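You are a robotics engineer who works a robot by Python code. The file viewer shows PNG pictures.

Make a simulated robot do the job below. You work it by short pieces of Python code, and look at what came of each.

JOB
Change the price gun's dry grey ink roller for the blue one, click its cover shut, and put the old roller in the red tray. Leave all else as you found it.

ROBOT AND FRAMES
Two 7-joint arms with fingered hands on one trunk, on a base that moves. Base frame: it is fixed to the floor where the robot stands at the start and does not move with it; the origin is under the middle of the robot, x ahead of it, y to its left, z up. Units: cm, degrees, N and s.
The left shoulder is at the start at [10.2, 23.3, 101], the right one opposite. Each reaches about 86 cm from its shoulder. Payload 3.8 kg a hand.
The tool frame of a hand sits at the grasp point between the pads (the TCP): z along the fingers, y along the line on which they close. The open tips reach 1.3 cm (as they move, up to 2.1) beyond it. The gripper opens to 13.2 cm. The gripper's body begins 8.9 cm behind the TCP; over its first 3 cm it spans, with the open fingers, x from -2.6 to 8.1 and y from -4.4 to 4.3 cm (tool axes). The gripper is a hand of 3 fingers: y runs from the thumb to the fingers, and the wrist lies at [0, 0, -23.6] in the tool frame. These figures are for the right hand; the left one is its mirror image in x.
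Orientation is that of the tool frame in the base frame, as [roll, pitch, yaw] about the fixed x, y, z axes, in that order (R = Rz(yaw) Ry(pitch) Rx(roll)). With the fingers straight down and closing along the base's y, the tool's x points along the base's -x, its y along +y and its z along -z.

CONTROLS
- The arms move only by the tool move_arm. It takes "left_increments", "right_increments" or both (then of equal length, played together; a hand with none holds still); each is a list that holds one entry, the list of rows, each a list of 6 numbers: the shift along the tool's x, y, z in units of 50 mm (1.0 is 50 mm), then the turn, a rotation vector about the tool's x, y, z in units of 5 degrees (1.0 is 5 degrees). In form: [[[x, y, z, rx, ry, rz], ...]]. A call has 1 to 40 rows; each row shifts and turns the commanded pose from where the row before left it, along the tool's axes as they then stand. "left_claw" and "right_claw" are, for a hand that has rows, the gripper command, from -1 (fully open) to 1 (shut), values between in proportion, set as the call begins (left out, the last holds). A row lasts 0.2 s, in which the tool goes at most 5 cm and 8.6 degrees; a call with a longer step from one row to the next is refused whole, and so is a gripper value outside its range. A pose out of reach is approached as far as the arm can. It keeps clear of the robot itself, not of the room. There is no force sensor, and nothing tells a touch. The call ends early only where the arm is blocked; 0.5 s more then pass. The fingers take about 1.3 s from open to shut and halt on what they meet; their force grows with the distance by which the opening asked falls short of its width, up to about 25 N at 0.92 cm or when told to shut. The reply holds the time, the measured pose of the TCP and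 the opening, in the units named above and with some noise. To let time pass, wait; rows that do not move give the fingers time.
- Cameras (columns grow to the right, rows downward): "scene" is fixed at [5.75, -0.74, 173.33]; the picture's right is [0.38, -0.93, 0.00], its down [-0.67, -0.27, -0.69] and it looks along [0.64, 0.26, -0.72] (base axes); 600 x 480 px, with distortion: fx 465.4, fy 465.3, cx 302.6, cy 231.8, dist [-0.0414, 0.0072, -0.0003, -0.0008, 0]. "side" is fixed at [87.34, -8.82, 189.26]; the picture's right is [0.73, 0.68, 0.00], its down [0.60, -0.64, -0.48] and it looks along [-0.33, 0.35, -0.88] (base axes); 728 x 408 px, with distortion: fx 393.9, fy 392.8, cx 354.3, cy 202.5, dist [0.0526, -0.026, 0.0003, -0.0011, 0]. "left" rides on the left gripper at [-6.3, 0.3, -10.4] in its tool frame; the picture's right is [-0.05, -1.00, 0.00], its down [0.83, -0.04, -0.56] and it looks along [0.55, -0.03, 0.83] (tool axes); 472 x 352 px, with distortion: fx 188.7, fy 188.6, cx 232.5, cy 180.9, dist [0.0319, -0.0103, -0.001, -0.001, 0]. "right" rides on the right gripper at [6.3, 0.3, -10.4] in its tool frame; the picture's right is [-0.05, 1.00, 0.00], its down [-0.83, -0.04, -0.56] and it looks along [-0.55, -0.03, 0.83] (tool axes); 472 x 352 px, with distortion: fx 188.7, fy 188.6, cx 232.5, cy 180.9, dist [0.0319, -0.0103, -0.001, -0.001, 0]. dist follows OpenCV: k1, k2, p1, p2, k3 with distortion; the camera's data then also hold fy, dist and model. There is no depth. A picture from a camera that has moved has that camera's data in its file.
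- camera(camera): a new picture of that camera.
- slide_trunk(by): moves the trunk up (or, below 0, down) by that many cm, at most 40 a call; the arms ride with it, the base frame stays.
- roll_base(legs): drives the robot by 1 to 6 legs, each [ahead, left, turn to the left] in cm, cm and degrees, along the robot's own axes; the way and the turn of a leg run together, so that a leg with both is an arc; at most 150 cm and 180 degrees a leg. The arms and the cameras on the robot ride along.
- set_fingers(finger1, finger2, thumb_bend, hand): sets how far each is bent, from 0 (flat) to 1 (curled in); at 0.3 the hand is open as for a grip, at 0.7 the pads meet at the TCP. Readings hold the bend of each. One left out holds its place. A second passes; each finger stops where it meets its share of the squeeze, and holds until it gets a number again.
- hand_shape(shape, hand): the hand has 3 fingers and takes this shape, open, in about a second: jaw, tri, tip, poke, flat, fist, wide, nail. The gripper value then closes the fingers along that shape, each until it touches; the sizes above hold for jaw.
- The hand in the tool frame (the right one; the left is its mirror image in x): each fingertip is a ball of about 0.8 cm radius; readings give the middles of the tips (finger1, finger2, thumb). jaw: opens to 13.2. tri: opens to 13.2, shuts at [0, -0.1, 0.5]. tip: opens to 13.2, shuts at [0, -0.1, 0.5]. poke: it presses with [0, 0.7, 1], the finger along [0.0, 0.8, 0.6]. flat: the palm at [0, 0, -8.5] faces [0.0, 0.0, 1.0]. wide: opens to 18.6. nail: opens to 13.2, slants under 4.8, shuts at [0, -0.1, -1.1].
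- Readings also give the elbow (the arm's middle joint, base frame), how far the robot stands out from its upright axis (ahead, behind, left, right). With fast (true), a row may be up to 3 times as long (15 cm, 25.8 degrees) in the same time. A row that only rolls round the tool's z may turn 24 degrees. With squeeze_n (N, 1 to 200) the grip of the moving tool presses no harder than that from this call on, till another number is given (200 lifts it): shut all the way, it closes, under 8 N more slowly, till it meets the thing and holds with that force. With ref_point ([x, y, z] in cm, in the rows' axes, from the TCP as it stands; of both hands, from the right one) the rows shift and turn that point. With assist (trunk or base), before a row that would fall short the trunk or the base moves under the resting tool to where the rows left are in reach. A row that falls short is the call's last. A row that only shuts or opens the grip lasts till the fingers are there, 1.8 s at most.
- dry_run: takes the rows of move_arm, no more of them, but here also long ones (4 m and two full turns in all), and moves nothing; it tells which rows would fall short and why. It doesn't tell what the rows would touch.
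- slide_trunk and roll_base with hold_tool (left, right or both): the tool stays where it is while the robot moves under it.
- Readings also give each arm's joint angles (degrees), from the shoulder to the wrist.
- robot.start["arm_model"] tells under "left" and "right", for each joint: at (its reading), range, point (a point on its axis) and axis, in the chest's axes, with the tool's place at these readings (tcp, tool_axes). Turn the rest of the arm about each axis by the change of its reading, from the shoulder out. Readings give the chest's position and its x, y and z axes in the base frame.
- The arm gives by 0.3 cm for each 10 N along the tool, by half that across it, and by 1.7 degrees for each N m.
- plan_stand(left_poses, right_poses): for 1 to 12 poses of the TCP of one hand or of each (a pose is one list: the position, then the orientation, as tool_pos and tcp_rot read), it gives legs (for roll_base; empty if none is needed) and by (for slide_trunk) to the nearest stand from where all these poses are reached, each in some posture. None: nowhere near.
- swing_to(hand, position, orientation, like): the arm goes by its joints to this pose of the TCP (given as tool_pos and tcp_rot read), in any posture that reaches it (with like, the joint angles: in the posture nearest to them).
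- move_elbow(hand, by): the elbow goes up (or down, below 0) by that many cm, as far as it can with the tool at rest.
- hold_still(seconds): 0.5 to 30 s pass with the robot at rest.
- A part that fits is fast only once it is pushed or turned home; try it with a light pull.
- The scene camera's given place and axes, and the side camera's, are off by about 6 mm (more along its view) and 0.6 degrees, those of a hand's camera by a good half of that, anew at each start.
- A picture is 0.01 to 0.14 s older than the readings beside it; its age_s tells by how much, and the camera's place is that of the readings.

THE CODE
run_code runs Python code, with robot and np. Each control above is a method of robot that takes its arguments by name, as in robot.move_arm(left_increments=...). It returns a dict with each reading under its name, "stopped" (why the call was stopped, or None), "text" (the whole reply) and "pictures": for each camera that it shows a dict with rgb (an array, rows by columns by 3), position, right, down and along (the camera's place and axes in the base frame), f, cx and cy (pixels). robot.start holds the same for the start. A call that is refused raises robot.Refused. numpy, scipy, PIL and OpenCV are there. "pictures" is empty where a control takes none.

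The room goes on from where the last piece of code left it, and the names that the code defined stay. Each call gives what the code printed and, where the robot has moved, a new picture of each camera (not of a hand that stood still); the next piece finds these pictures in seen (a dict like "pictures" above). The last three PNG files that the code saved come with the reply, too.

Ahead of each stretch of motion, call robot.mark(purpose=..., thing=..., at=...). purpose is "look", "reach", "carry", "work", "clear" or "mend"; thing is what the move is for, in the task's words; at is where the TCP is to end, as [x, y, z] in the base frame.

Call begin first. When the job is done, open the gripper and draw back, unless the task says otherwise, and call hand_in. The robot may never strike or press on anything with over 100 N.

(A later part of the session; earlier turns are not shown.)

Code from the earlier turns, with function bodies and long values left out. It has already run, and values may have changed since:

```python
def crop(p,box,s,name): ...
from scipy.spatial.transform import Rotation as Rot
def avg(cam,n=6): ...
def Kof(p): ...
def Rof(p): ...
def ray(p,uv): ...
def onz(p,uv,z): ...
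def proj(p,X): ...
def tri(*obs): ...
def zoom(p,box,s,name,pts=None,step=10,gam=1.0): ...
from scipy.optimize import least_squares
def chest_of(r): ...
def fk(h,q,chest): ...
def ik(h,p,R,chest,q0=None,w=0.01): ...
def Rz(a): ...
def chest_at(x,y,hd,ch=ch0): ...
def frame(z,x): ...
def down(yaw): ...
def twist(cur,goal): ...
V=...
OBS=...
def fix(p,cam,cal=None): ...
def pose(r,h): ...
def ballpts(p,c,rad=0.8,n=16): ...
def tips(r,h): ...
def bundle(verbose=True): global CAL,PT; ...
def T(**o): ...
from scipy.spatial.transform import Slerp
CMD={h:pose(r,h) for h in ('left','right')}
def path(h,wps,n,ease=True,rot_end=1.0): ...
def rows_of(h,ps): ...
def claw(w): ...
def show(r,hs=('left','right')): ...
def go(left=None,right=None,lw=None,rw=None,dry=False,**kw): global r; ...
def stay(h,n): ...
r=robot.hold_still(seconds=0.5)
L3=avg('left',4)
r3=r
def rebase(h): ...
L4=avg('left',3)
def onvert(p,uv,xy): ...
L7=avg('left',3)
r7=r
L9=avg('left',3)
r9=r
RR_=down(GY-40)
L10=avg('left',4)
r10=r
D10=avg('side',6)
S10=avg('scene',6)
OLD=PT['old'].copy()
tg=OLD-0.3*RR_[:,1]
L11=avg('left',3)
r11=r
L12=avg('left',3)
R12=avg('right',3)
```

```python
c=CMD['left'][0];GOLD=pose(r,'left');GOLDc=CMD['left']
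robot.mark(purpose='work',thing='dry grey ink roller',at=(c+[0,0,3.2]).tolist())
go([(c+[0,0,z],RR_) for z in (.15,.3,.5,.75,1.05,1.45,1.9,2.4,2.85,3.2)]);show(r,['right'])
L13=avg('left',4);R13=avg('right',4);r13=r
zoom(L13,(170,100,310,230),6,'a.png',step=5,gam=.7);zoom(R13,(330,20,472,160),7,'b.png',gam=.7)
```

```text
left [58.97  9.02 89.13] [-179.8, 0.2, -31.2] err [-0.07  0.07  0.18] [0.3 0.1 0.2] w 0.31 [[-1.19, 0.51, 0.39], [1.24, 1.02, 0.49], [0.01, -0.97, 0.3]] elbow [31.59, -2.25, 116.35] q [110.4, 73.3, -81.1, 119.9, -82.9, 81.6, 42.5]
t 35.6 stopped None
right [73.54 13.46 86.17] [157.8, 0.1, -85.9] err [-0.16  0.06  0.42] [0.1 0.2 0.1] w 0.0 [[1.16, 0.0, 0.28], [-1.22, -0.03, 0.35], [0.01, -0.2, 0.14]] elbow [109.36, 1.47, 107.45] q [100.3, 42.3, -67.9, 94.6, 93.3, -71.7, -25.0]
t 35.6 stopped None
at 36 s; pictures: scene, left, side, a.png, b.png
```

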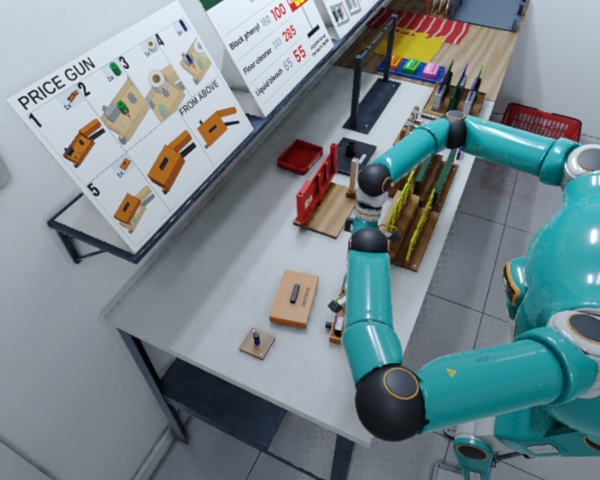

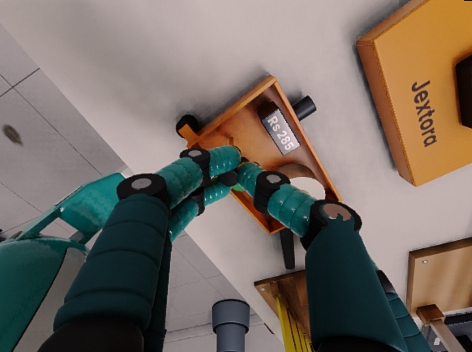

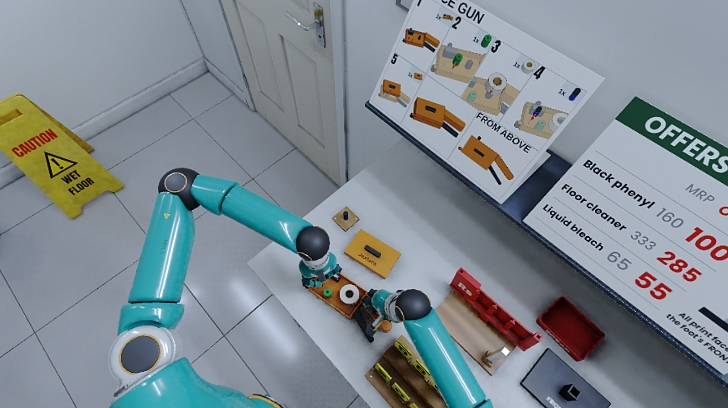

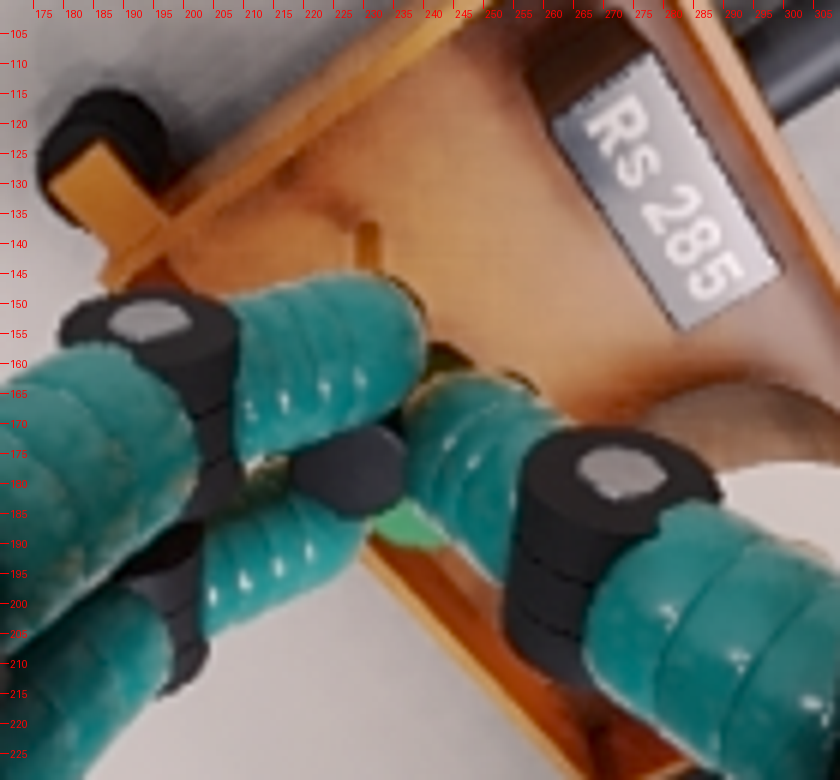

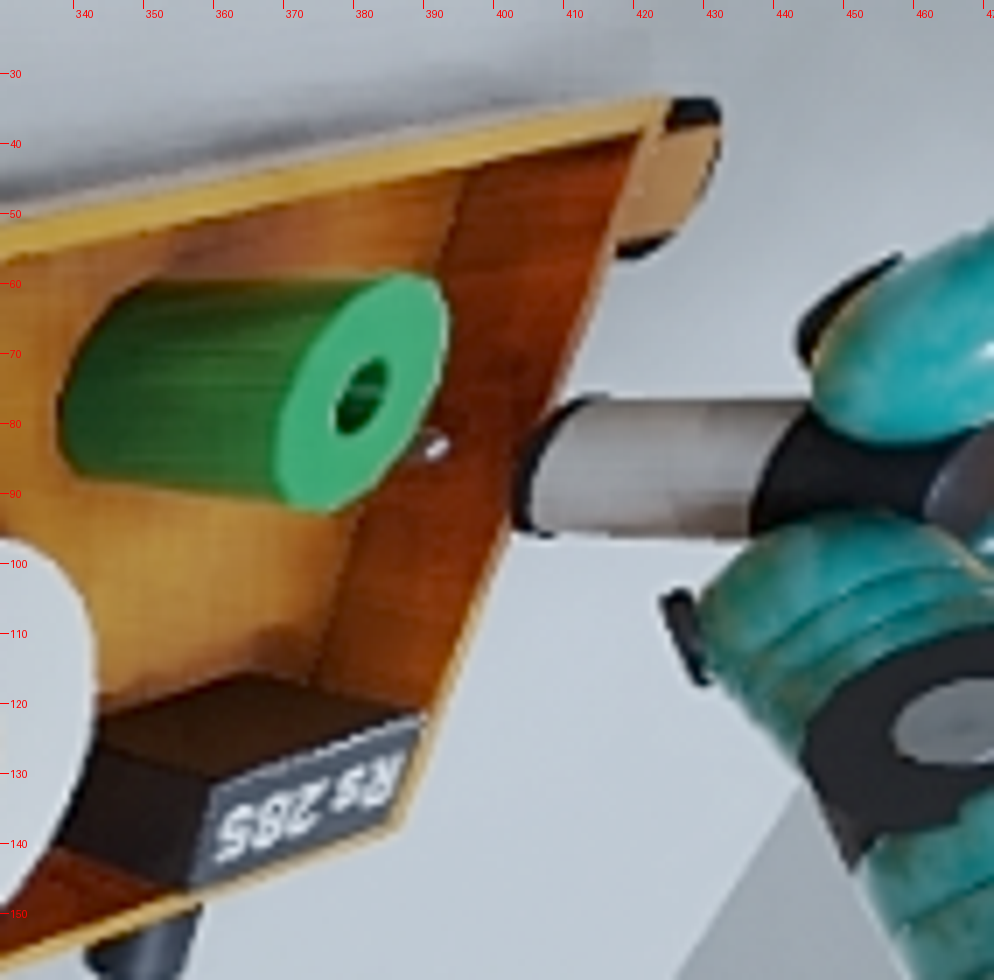

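```python
def reloc(p,cam,obs,prior=(.1,.1,.1,.1,.1,.1),sig=.4):
    p0=fix(p,cam);X=np.array([PT[k] if isinstance(k,str) else k for k in obs]);U=np.array(list(obs.values()))
    def mk(x): return fix(p0,'x',{'x':x})
    s=least_squares(lambda x:np.r_[(proj(mk(x),X)-U).ravel()/sig,x/np.array(prior)],np.zeros(6))
    print('reloc',s.x.round(2),(proj(mk(s.x),X)-U).round(1).tolist());return mk(s.x)
r13f=reloc(R13,'right',dict(green=(381.2,76.2),h1=(359.8,130.8),h2=(356.5,146.2),b1=(387,137.3),b3=(268.2,63.8),blue=(387,232)))
print('pin tip',onvert(r13f,(391.7,83.5),OLD[:2]))
p,R=pose(r,'left');ax=p+R@np.array([0.12,0.3,0]);print(ax)
near=ax[:2]+np.array([.66,-.05])
for uv in [(402.7,91),(437,93),(461.7,92)]: print(onvert(r13f,uv,near))
print(onvert(r13f,(425,76.5),ax[:2]),onvert(r13f,(420,96.2),ax[:2]))
SET=np.array([74.5,27,85.5])
c=CMD['left'][0]
pl=path('left',[([59.8,11.5,90.3],RR_),([63.5,20.5,90.5],RR_),([72,26.6,89.3],RR_),([74.5,27,86.4],RR_)],16)
go(pl,dry=True)
```

```text
reloc [-0.02 -0.04 -0.1   0.   -0.01 -0.01] [[-0.0, -0.3], [0.4, 0.1], [-0.5, 0.2], [-0.1, 0.3], [0.0, -0.1], [0.2, -0.1]]
pin tip [58.88548329  8.75793818 84.41068943]
[58.9172328   8.70123132 89.12853393]
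[59.62592243  9.13127281 85.86428643]
[59.61288576  9.02455504 87.95845757]
[59.59174592  8.8232653  89.12994262]
[58.89190989  8.14256393 86.47238602] [58.99662197  9.40612803 86.80575249]
left max step 2.51 0.0
every row is in reach
left fingertips at the last pose, as now bent (base frame): [[73.2, 27.2, 86.1], [75.0, 25.6, 85.9], [74.9, 27.8, 86.2]]
at 36 s; pictures: scene, side
```

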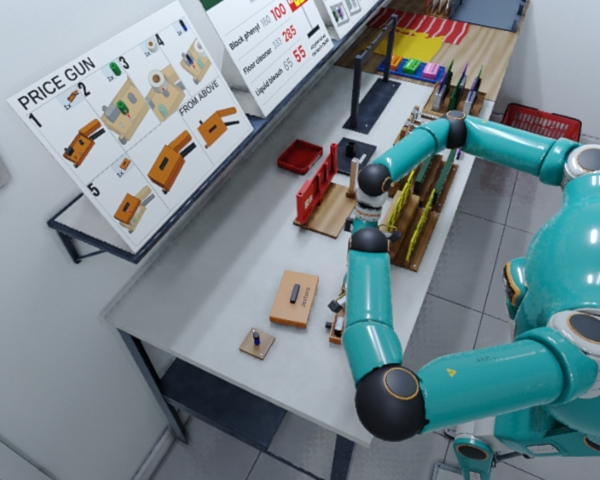

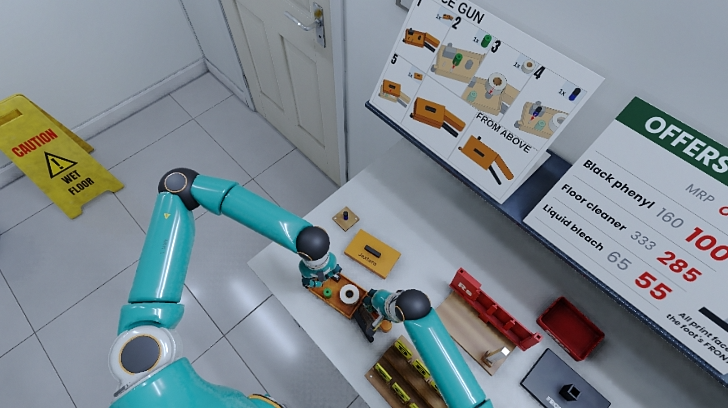

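```python
PIN=np.array([58.89,8.75,84.41])
robot.mark(purpose='carry',thing='dry grey ink roller',at=[74.5,27,85.3])
pl=pl+[(np.array([74.5,27,z]),RR_) for z in (85.9,85.5,85.25)]
go(pl)
L14=avg('left',3);R14=avg('right',4);S14=avg('scene',4);r14=r
zoom(L14,(170,100,310,230),6,'a.png',step=5,gam=.7);zoom(R14,(150,20,472,330),3,'b.png',gam=.7)
u,v=proj(fix(S14,'scene'),[74.5,27,84])[0].astype(int);zoom(S14,(u-40,v-40,u+40,v+30),10,'c.png')
```

```text
left [74.43 26.93 85.36] [-179.8, 0.2, -31.2] err [-0.07 -0.07  0.11] [0.3 0.1 0.2] w 0.24 [[-1.18, 0.64, 0.45], [1.24, 1.02, 0.49], [0.01, -0.97, 0.3]] elbow [53.45, 5.97, 111.45] q [114.0, 30.3, -83.2, 53.5, -83.1, 84.3, 19.2]
t 40.6 stopped None
at 41 s; pictures: scene, left, side, a.png, b.png, c.png
```

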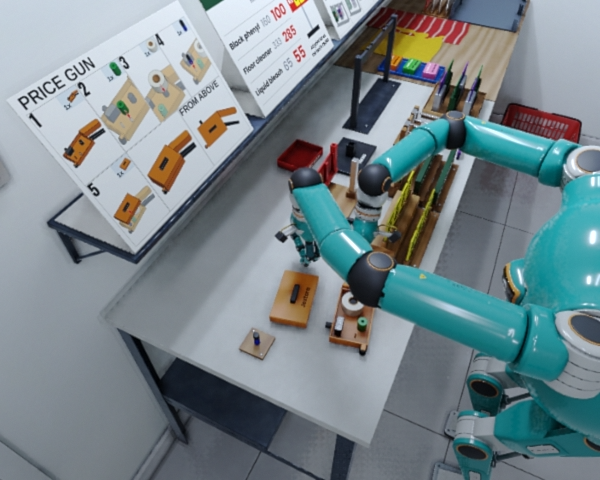

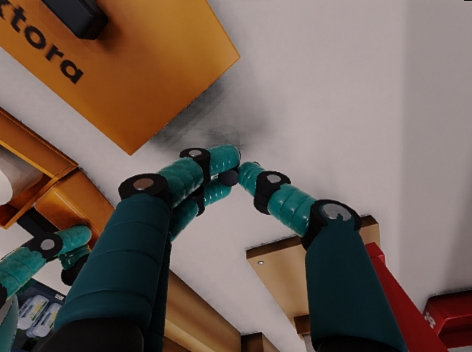

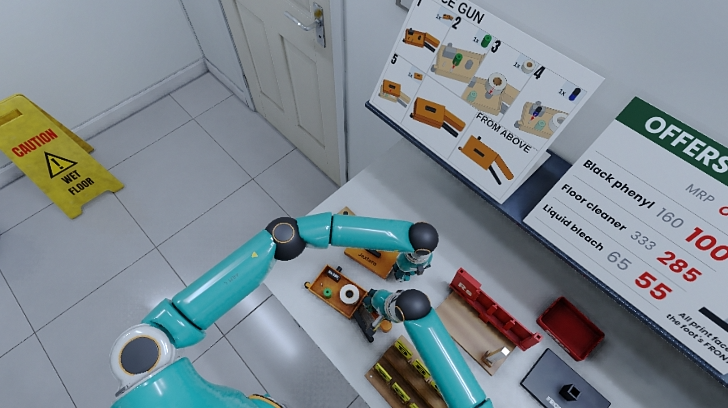

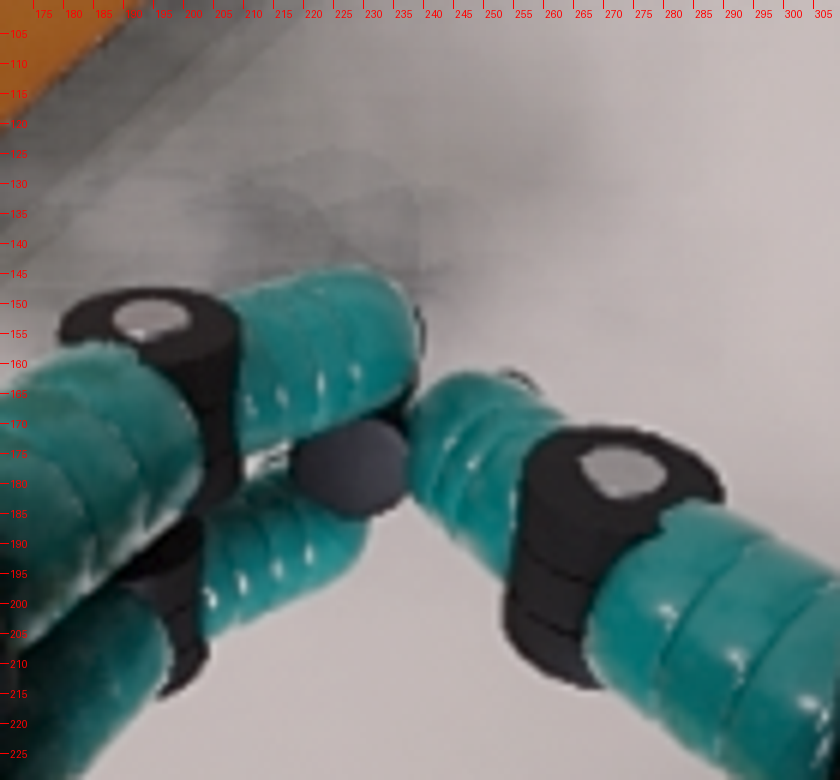

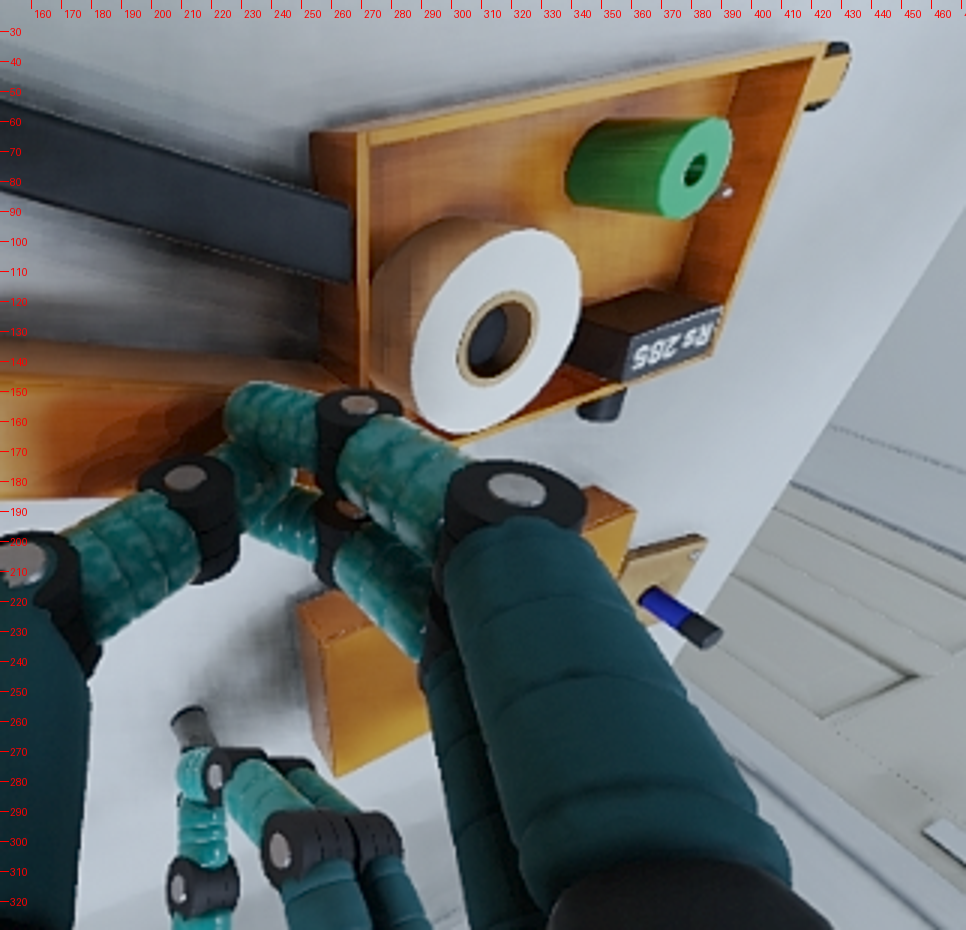

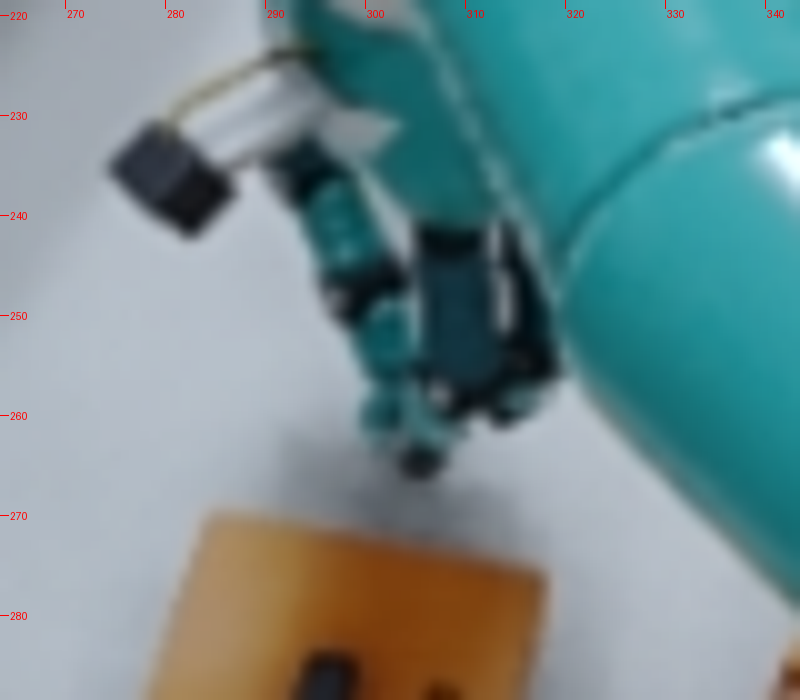

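```python
robot.mark(purpose='clear',thing='dry grey ink roller',at=[74.5,27,88.5])
go(stay('left',1),lw=2.8)
L15=avg('left',2)
BL=PT['blue'].copy();tg=BL-0.28*RR_[:,1]+0.05*RR_[:,0]
robot.mark(purpose='reach',thing='blue ink roller',at=[tg[0],tg[1],88.8])
go(path('left',[([74.5,27,87.6],RR_),([71.5,27.2,89.8],RR_),([53,28.2,90],RR_),([tg[0],tg[1],88.8],RR_)],15))
L16=avg('left',4);R16=avg('right',4);r16=r
zoom(L15,(170,100,310,230),5,'a.png',step=5,gam=.7);zoom(L16,(170,80,310,220),7,'b.png',step=5,gam=.7,pts=proj(fix(L16,'left'),[BL,PT['s1'],PT['s2'],PT['pFR'],PT['pNR']]));zoom(R16,(150,150,472,330),4,'c.png',gam=.7)
```

```text
left [74.51 27.   85.24] [-179.8, 0.2, -31.2] err [ 0.01  0.   -0.01] [0.3 0.1 0.2] w 3.01 [[-1.19, 2.19, 0.49], [1.26, 2.21, 0.53], [0.0, -2.31, 0.39]] elbow [53.45, 5.97, 111.45] q [113.9, 30.3, -83.2, 53.6, -83.2, 84.2, 19.2]
t 42.0 stopped None
left [49.36 28.27 88.86] [-179.8, 0.2, -31.2] err [-0.07 -0.13  0.06] [0.3 0.1 0.2] w 3.01 [[-1.19, 2.19, 0.49], [1.26, 2.21, 0.53], [0.0, -2.31, 0.39]] elbow [36.21, 1.57, 113.85] q [108.7, 62.1, -81.7, 67.2, -81.2, 85.8, 0.6]
t 45.5 stopped None
at 46 s; pictures: scene, left, side, a.png, b.png, c.png
```

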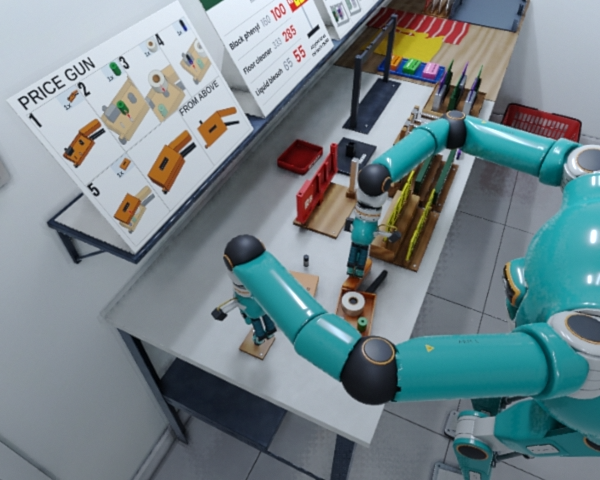

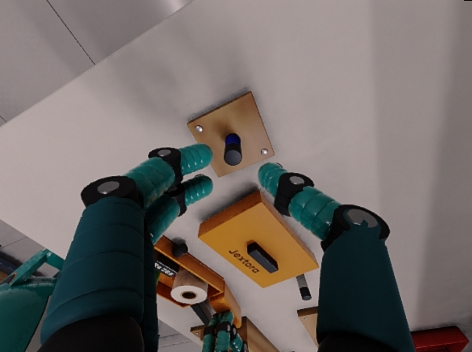

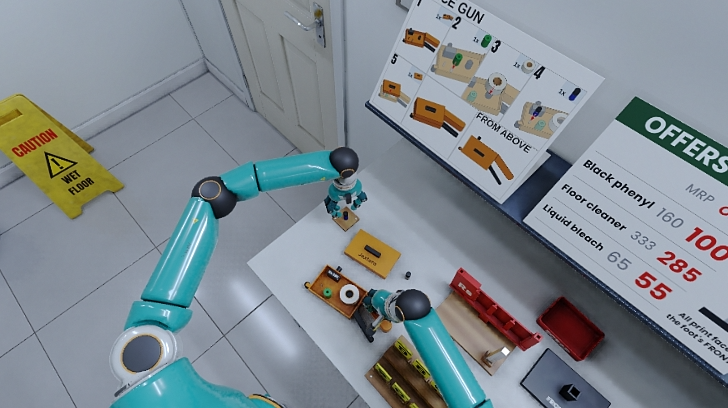

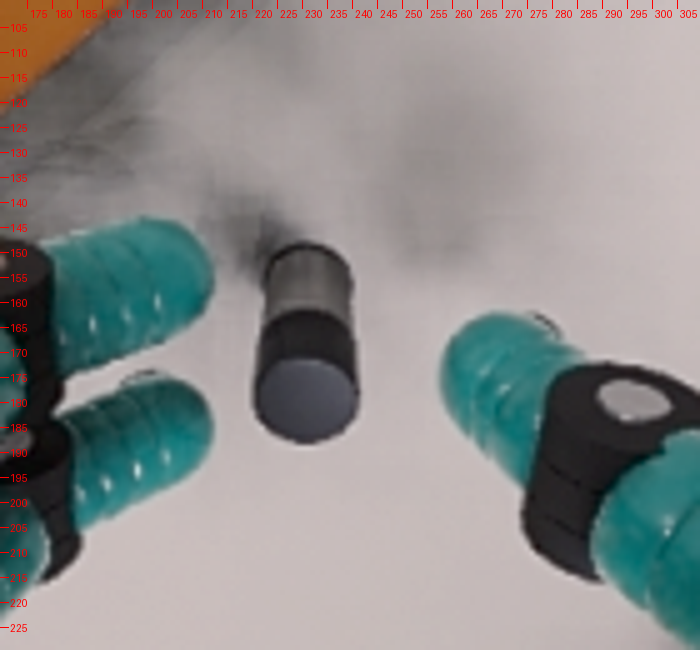

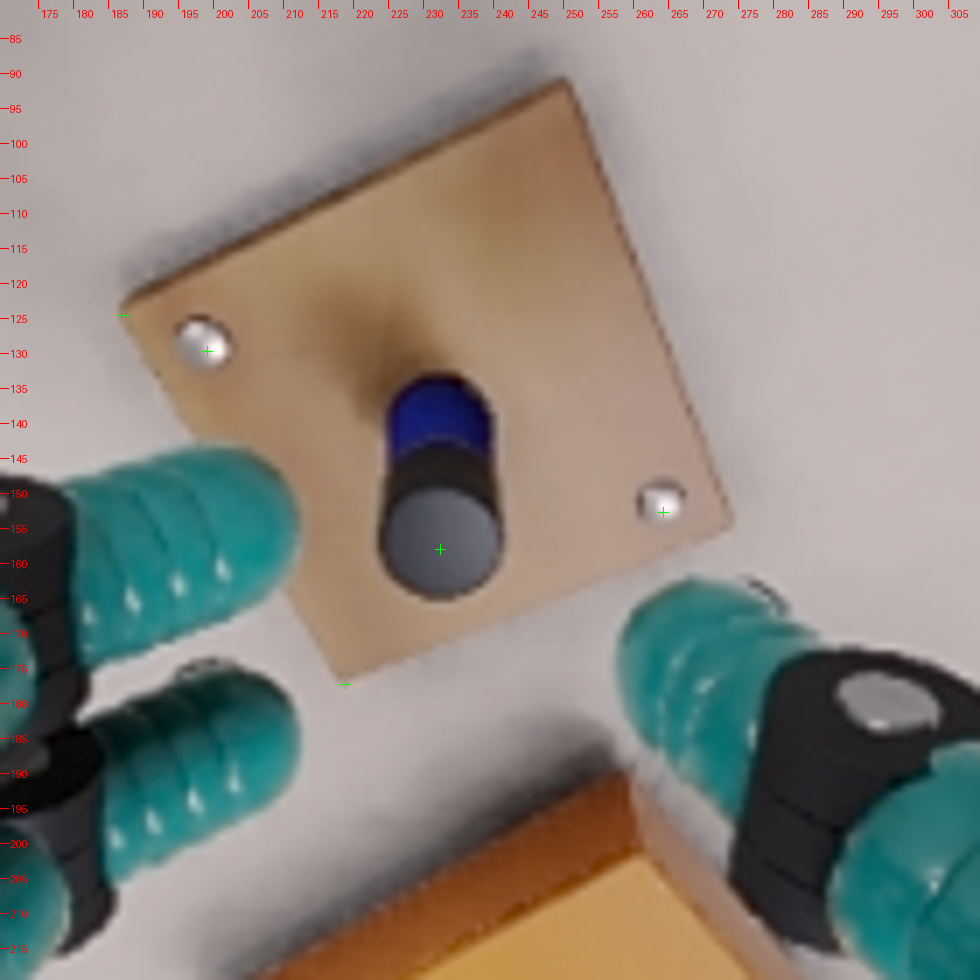

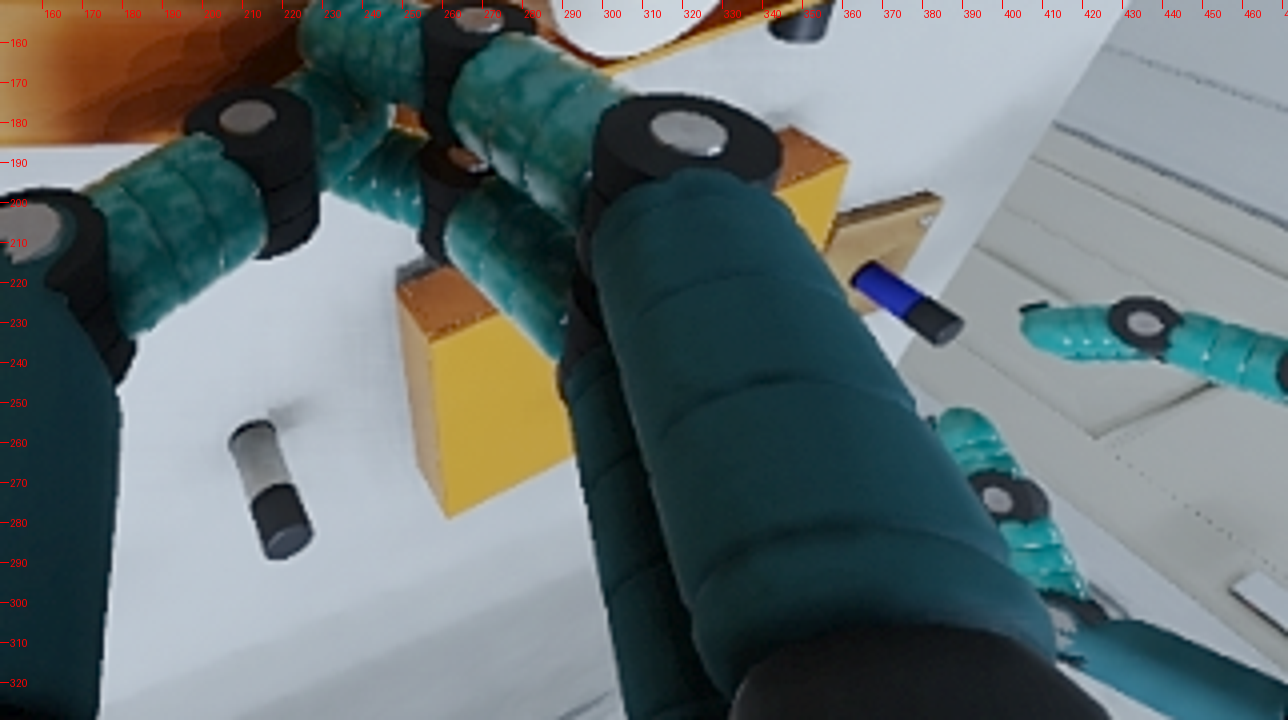

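```python
# camera pose in the tool frame (left)
def cam_in_tool(p,r_,h):
    q,R=pose(r_,h);f=fix(p,h);return R.T@(f['position']-q),Rof(f)@R
cts=[cam_in_tool(p,r_,'left') for p,r_ in ((L3,r3),(L7,r7),(L9,r9),(L10,r10),(L11,r11),(L13,r13),(L14,r14),(L16,r16))]
CT=np.mean([c[0] for c in cts],0);CR=Rot.from_matrix([c[1] for c in cts]).mean().as_matrix();print(CT,np.std([c[0] for c in cts],0))
LT=dict(L16);LT['position']=CT;LT['right'],LT['down'],LT['along']=CR
def tool_from_cam(p): R=Rof(p).T@CR;return p['position']-R@CT,R
l16=reloc(L16,'left',dict(blue=(232.4,157.1),s1=(264,151.3),s2=(198.5,128.5),pFR=(218.6,177),pNR=(186.6,123.3),k3=(261.8,287),k4=(199,238)) if 0 else dict(blue=(232.4,157.1),s1=(264,151.3),s2=(198.5,128.5),pFR=(218.6,177),pNR=(186.6,123.3)))
tp,tR=tool_from_cam(l16);print(tp,tR.T@(BL-tp))
print('old roller top at grasp, tool frame',onz(LT,(230.6,175.6),0.05),'bottom arc',onz(LT,(230.8,145.3),3.35))
print('held',onz(LT,(229,177.5),0.0))
```

```text
[ -6.41822132   0.39354043 -10.10592716] [0.04987409 0.09891605 0.06348318]
reloc [ 0.02  0.07  0.08  0.03 -0.02 -0.02] [[-0.2, -0.2], [0.2, 0.4], [0.2, 0.1], [-0.1, -0.4], [-0.0, 0.2]]
[49.36429027 28.29778276 88.87356394] [-0.03792335  0.1648566   2.66051532]
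old roller top at grasp, tool frame [-0.02025326  0.24422018  0.05      ] bottom arc [-0.66354435  0.30493832  3.35      ]
held [0.09676405 0.34015178 0.        ]
at 46 s; pictures: none, as the robot has not moved
```

```python
d=tR@np.array([0.04,-0.115,0]);c=CMD['left'][0]
robot.mark(purpose='reach',thing='blue ink roller',at=(c+d+[0,0,-2.68]).tolist())
go(path('left',[(c+d+[0,0,-1.0],RR_),(c+d+[0,0,-2.68],RR_)],5))
L17=avg('left',3);r17=r
zoom(L17,(190,125,280,205),10,'a.png',step=5,gam=.6,pts=proj(LT,[[-.08,.28,0]]))
```

```text
left [49.41 28.46 86.1 ] [-179.8, 0.2, -31.2] err [-0.11 -0.02 -0.02] [0.3 0.1 0.2] w 3.01 [[-1.19, 2.19, 0.49], [1.26, 2.21, 0.53], [0.0, -2.31, 0.39]] elbow [36.46, 1.64, 112.96] q [106.3, 61.0, -82.1, 66.6, -82.1, 83.2, 0.5]
t 47.0 stopped None
at 47 s; pictures: scene, left, side, a.png
```

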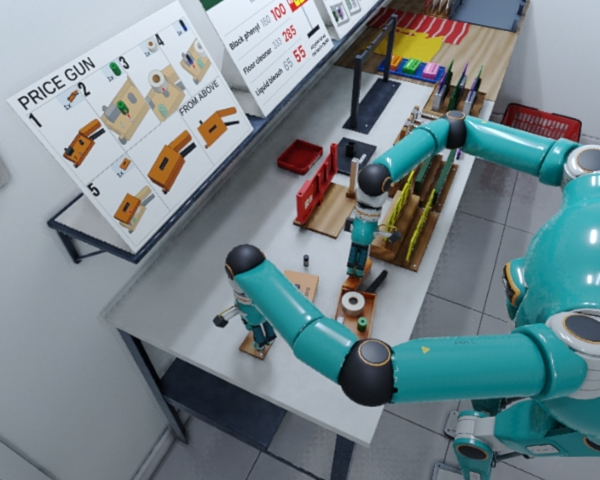

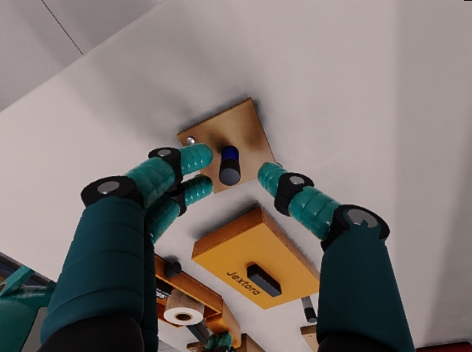

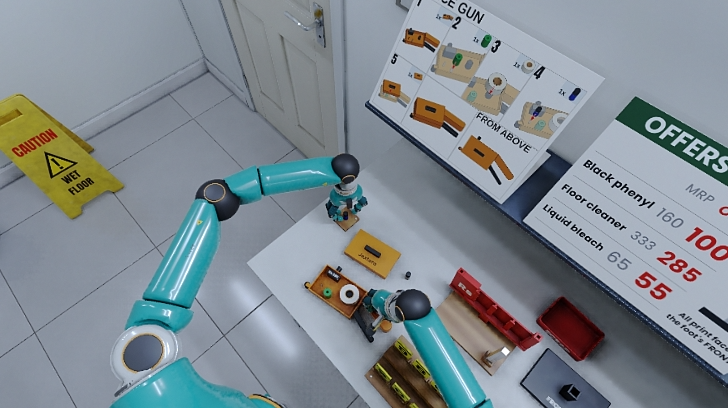

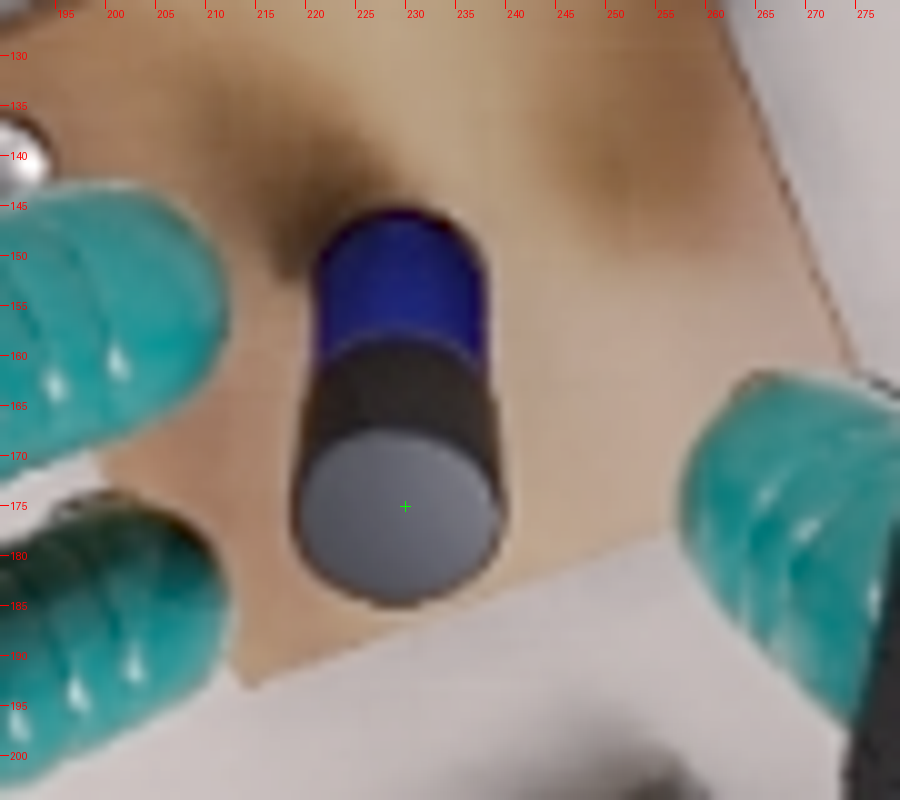

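```python
robot.mark(purpose='work',thing='blue ink roller',at=(CMD['left'][0]+[0,0,3.4]).tolist())
go(stay('left',1),lw=0,squeeze_n=10)
L18=avg('left',3);R18=avg('right',3);r18=r
c=CMD['left'][0];GB=c.copy()
go([(c+[0,0,z],RR_) for z in (.2,.45,.8,1.25,1.75,2.3,2.9,3.4)])
L19=avg('left',5);R19=avg('right',6);r19=r
zoom(L18,(190,125,280,205),8,'a.png',step=5,gam=.6);zoom(L19,(190,115,280,205),8,'b.png',step=5,gam=.6);zoom(R19,(350,190,440,280),11,'c.png',step=5,gam=.7)
```

```text
left [49.4  28.46 86.12] [-179.8, 0.2, -31.2] err [-0.12 -0.02 -0.  ] [0.3 0.1 0.2] w 0.51 [[-1.19, 1.06, 0.49], [1.15, 0.79, 0.46], [0.02, -0.95, 0.26]] elbow [36.46, 1.64, 112.96] q [106.3, 61.0, -82.1, 66.6, -82.1, 83.2, 0.6]
t 48.8 stopped None
left [49.44 28.46 89.58] [-179.8, 0.2, -31.2] err [-0.08 -0.02  0.06] [0.3 0.1 0.2] w 0.48 [[-1.19, 1.06, 0.49], [1.16, 0.66, 0.56], [0.02, -0.95, 0.26]] elbow [36.48, 1.42, 114.09] q [109.1, 61.9, -81.1, 66.7, -81.3, 86.7, 0.5]
t 50.8 stopped None
at 51 s; pictures: scene, left, side, a.png, b.png, c.png
```

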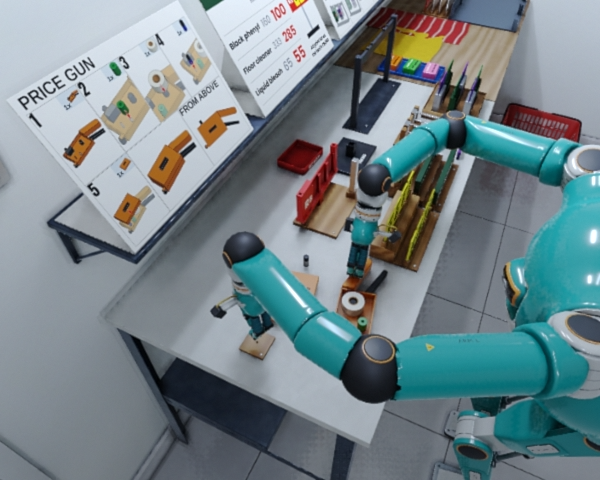

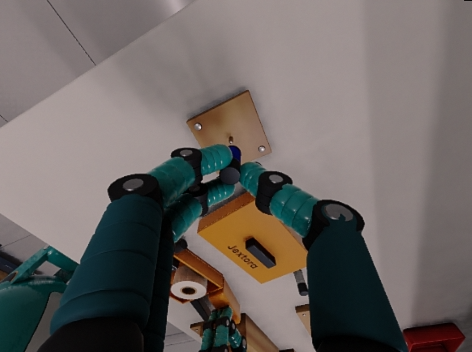

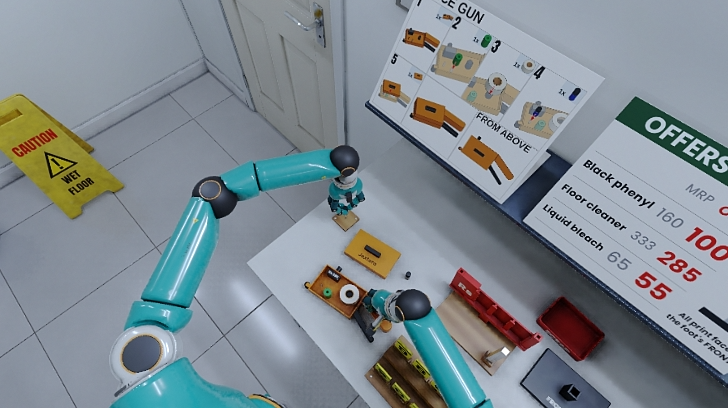

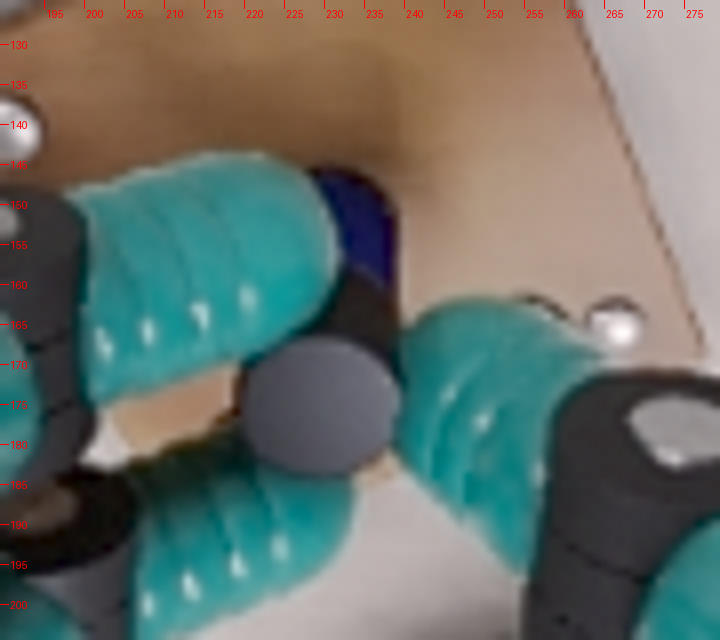

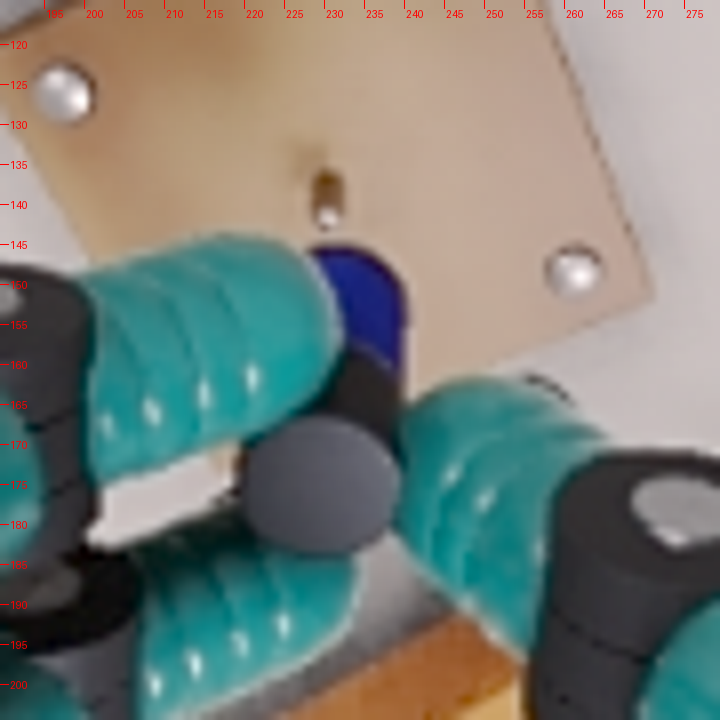

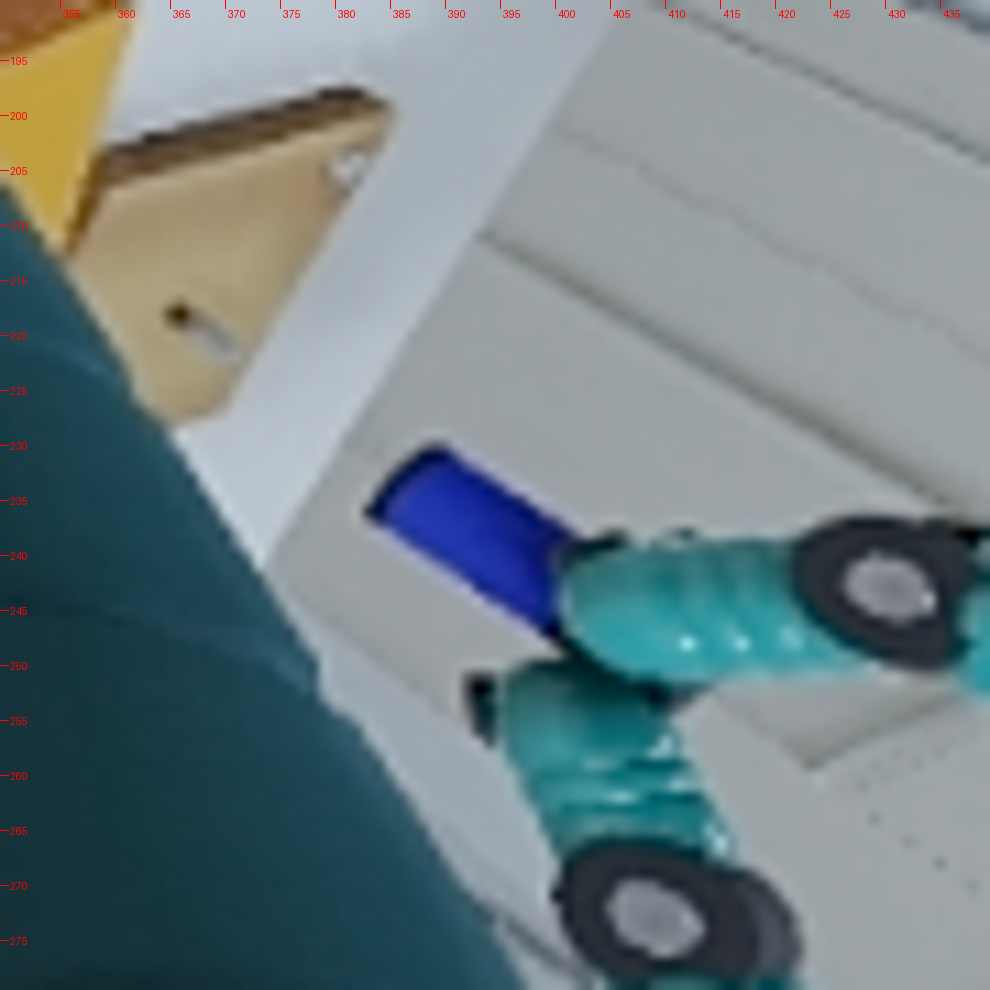

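```python
def circ(c,a,rad,n=48):
    a=np.array(a,float);a/=np.linalg.norm(a);u=np.cross(a,[0,1,0.01]);u/=np.linalg.norm(u);v=np.cross(a,u)
    t=np.linspace(0,2*np.pi,n,endpoint=False);return np.array(c)+rad*(np.outer(np.cos(t),u)+np.outer(np.sin(t),v))
def ext(p,c,a,rad):
    U=proj(p,circ(c,a,rad,180));return np.r_[U.min(0),U.max(0)]
# vertical roller on the stand (L17): top face umin,vmin,umax,vmax ; bottom umin,vmin,umax
def f(x):
    c=x[:3];return np.r_[ext(LT,c,[0,0,1],x[3])-[218.6,167.3,240.2,185.2],ext(LT,c+[0,0,x[4]],[0,0,1],x[3])[:3]-[220.7,145.0,238.3],(x[4]-3.3)/.1*.3,(x[2]+.05)/.1*.3]
s=least_squares(f,[0,.3,0,.65,3.3]);print(s.x.round(3),s.fun.round(2));X17=s.x;b17=s.fun[:7].copy()
RAD,LEN=X17[3],X17[4]
def inhand(top,bot,ztop):
    def f(x):
        c=np.r_[x[:2],ztop];a=np.r_[x[2:4],1.];a/=np.linalg.norm(a)
        e=ext(LT,c,a,RAD);e2=ext(LT,c+a*LEN,a,RAD)
        return np.r_[(e[0]+e[2])/2-top[0],(e[1]+e[3])/2-top[1],e2[2]-bot[0]-b17[6],e2[1]-bot[1]-b17[5]]
    x=least_squares(f,[0,.3,0,0]).x;c=np.r_[x[:2],ztop];a=np.r_[x[2:4],1.];a/=np.linalg.norm(a)
    return c,a,c+a*LEN
for zt in (X17[2],X17[2]+.05): print(inhand((229.2,175.3),(240.5,145.1),zt))
ct,at,bt=inhand((229.2,175.3),(240.5,145.1),X17[2]+.02)
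def upright(R,a):
    w=R@a;ax=np.cross(w,[0,0,-1.]);return Rot.from_rotvec(ax/np.linalg.norm(ax)*np.arcsin(np.linalg.norm(ax))).as_matrix()@R
# measured attitude runs 0.3/0.1 deg off the commanded one
Roff=Rot.from_rotvec(np.radians([.3,.1,.2])).as_matrix()
Rtrue=upright(Roff@RR_,at);Rins=Roff.T@Rtrue
tgt=PIN+[0,0,0.9]-Rtrue@bt;print(tgt,Rot.from_matrix(Rins).as_euler('xyz',degrees=True))
c=CMD['left'][0]
robot.mark(purpose='carry',thing='blue ink roller',at=tgt.tolist())
Rm_=Slerp([0,1],Rot.from_matrix([RR_,Rins]))(0.7).as_matrix()
go(path('left',[([55.5,15.5,90.2],Rm_),(tgt+[-.2,.4,1.0],Rins),(tgt,Rins)],14))
L20=avg('left',6);R20=avg('right',6);r20=r
zoom(L20,(190,105,300,205),8,'a.png',step=5,gam=.6);zoom(R20,(350,50,472,150),8,'b.png',step=5,gam=.7)
```

```text
[-0.023  0.341 -0.067  0.679  3.352] [-0.34 -0.2  -0.38  0.09  0.51  0.14  0.38  0.16 -0.05]
(array([-0.09015449,  0.33524302, -0.06735109]), array([ 0.02116233, -0.04937428,  0.99855613]), array([-0.01921913,  0.16974221,  3.27977297]))
(array([-0.05879119,  0.33497232, -0.01735109]), array([ 0.01787927, -0.05022572,  0.99857784]), array([1.13947390e-03, 1.66617524e-01, 3.32984577e+00]))
[59.12756796  8.99465039 88.59647893] [176.94550336   0.89599692 -31.42902706]
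left [59.07  9.06 88.44] [177.0, 0.9, -31.3] err [-0.06  0.07 -0.16] [ 0.  -0.   0.1] w 0.47 [[-1.2, 1.02, 0.51], [1.16, 0.66, 0.56], [0.02, -0.95, 0.26]] elbow [32.71, -1.37, 116.07] q [109.9, 70.3, -82.3, 116.9, -82.1, 83.7, 41.9]
t 54.3 stopped None
at 54 s; pictures: scene, left, side, a.png, b.png
```

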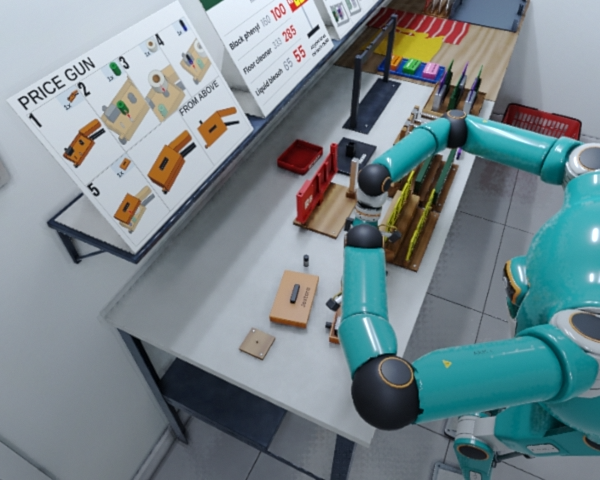

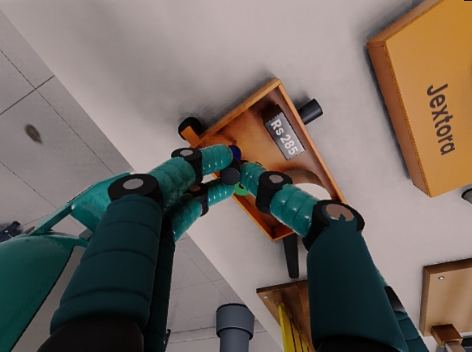

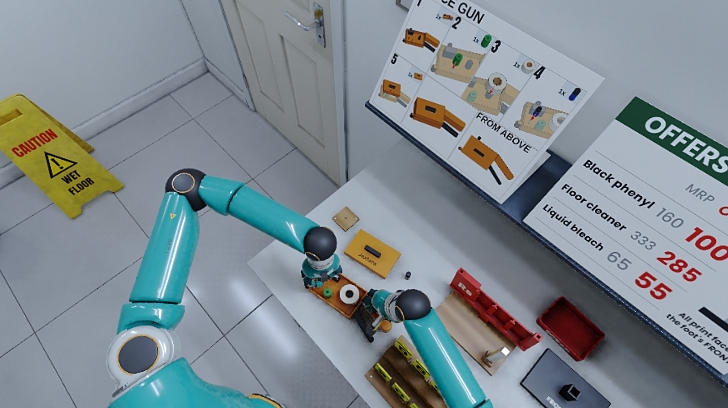

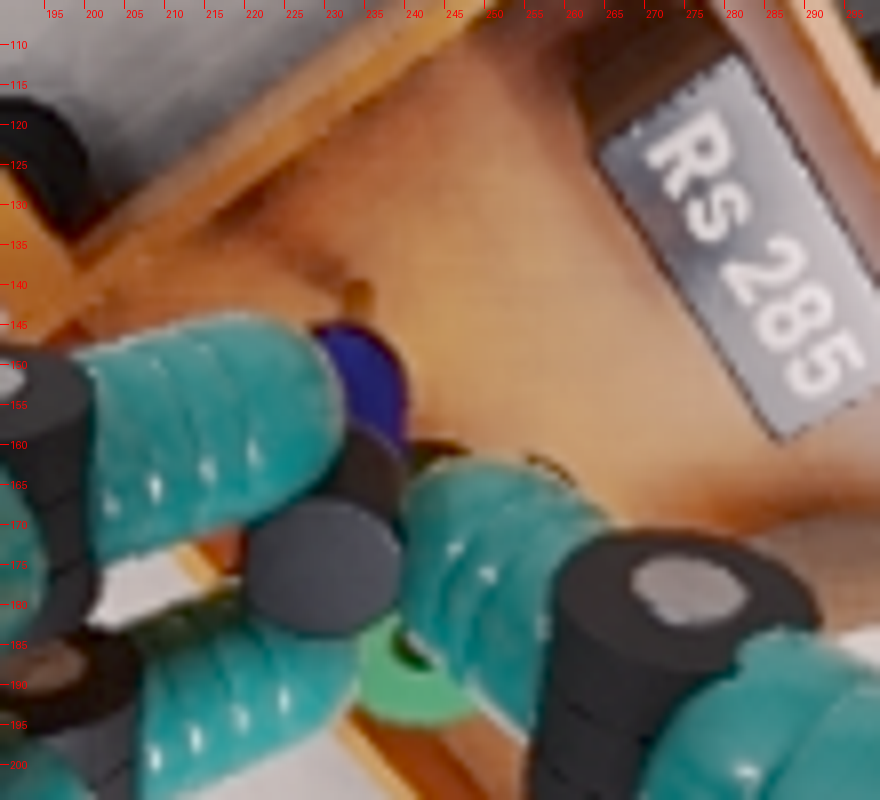

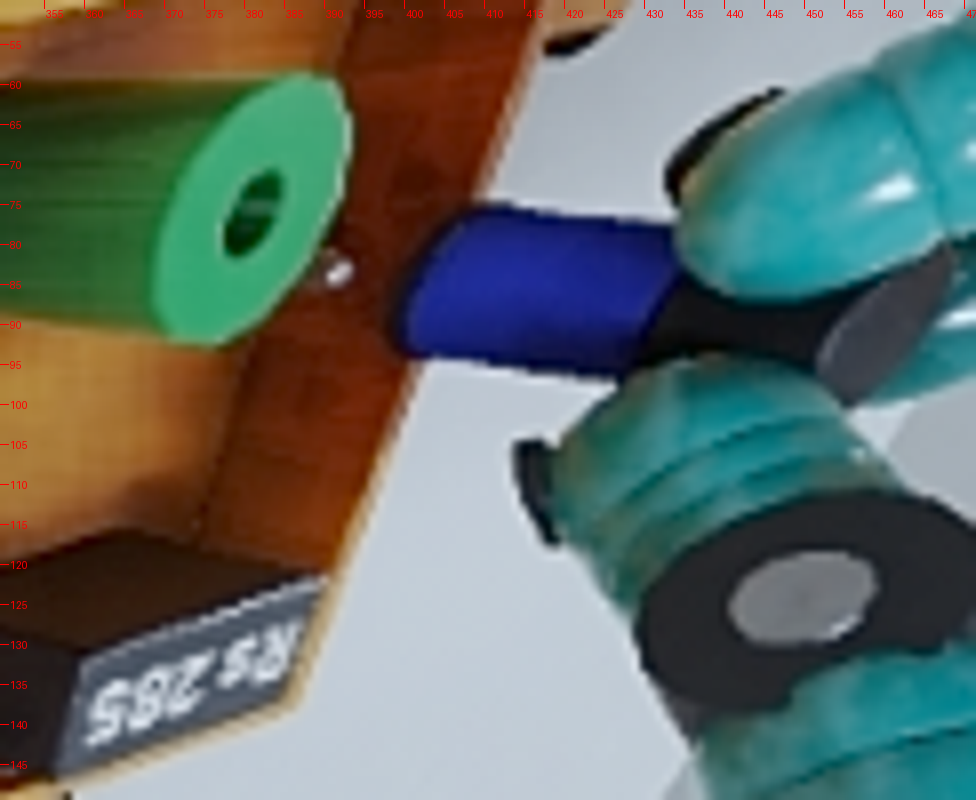

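```python
r20f=reloc(R20,'right',dict(green=(381.1,76.1),h1=(359.7,130.8),h2=(356.4,146.2),b1=(386.9,137.3),b3=(268.2,63.8),s2=(381.2,204.7)))
zoom(L20,(170,65,350,250),5,'c.png',step=5,gam=.7)
l20=fix(L20,'left');tp,tR=tool_from_cam(l20)
C=tp+tR@ct;B=tp+tR@bt;print(C,B)
A=(B-C)/LEN
pts=np.vstack([circ(C,A,RAD,16),circ(B,A,RAD,16),[PIN+[0,0,z] for z in np.arange(-2,5)]])
zoom(R20,(380,60,472,115),13,'a.png',step=5,gam=.6,pts=proj(r20f,pts))
zoom(L20,(210,130,260,195),14,'b.png',step=5,gam=.6,pts=proj(l20,pts))
```

```text
reloc [-0.02 -0.02 -0.1  -0.04  0.01  0.  ] [[0.0, -0.2], [0.4, 0.1], [-0.4, 0.3], [-0.0, 0.4], [-0.1, -0.2], [0.0, -0.6]]
[58.71400461  8.60149491 88.60368829] [58.7141292   8.58311519 85.25177481]
at 54 s; pictures: c.png, a.png, b.png
```

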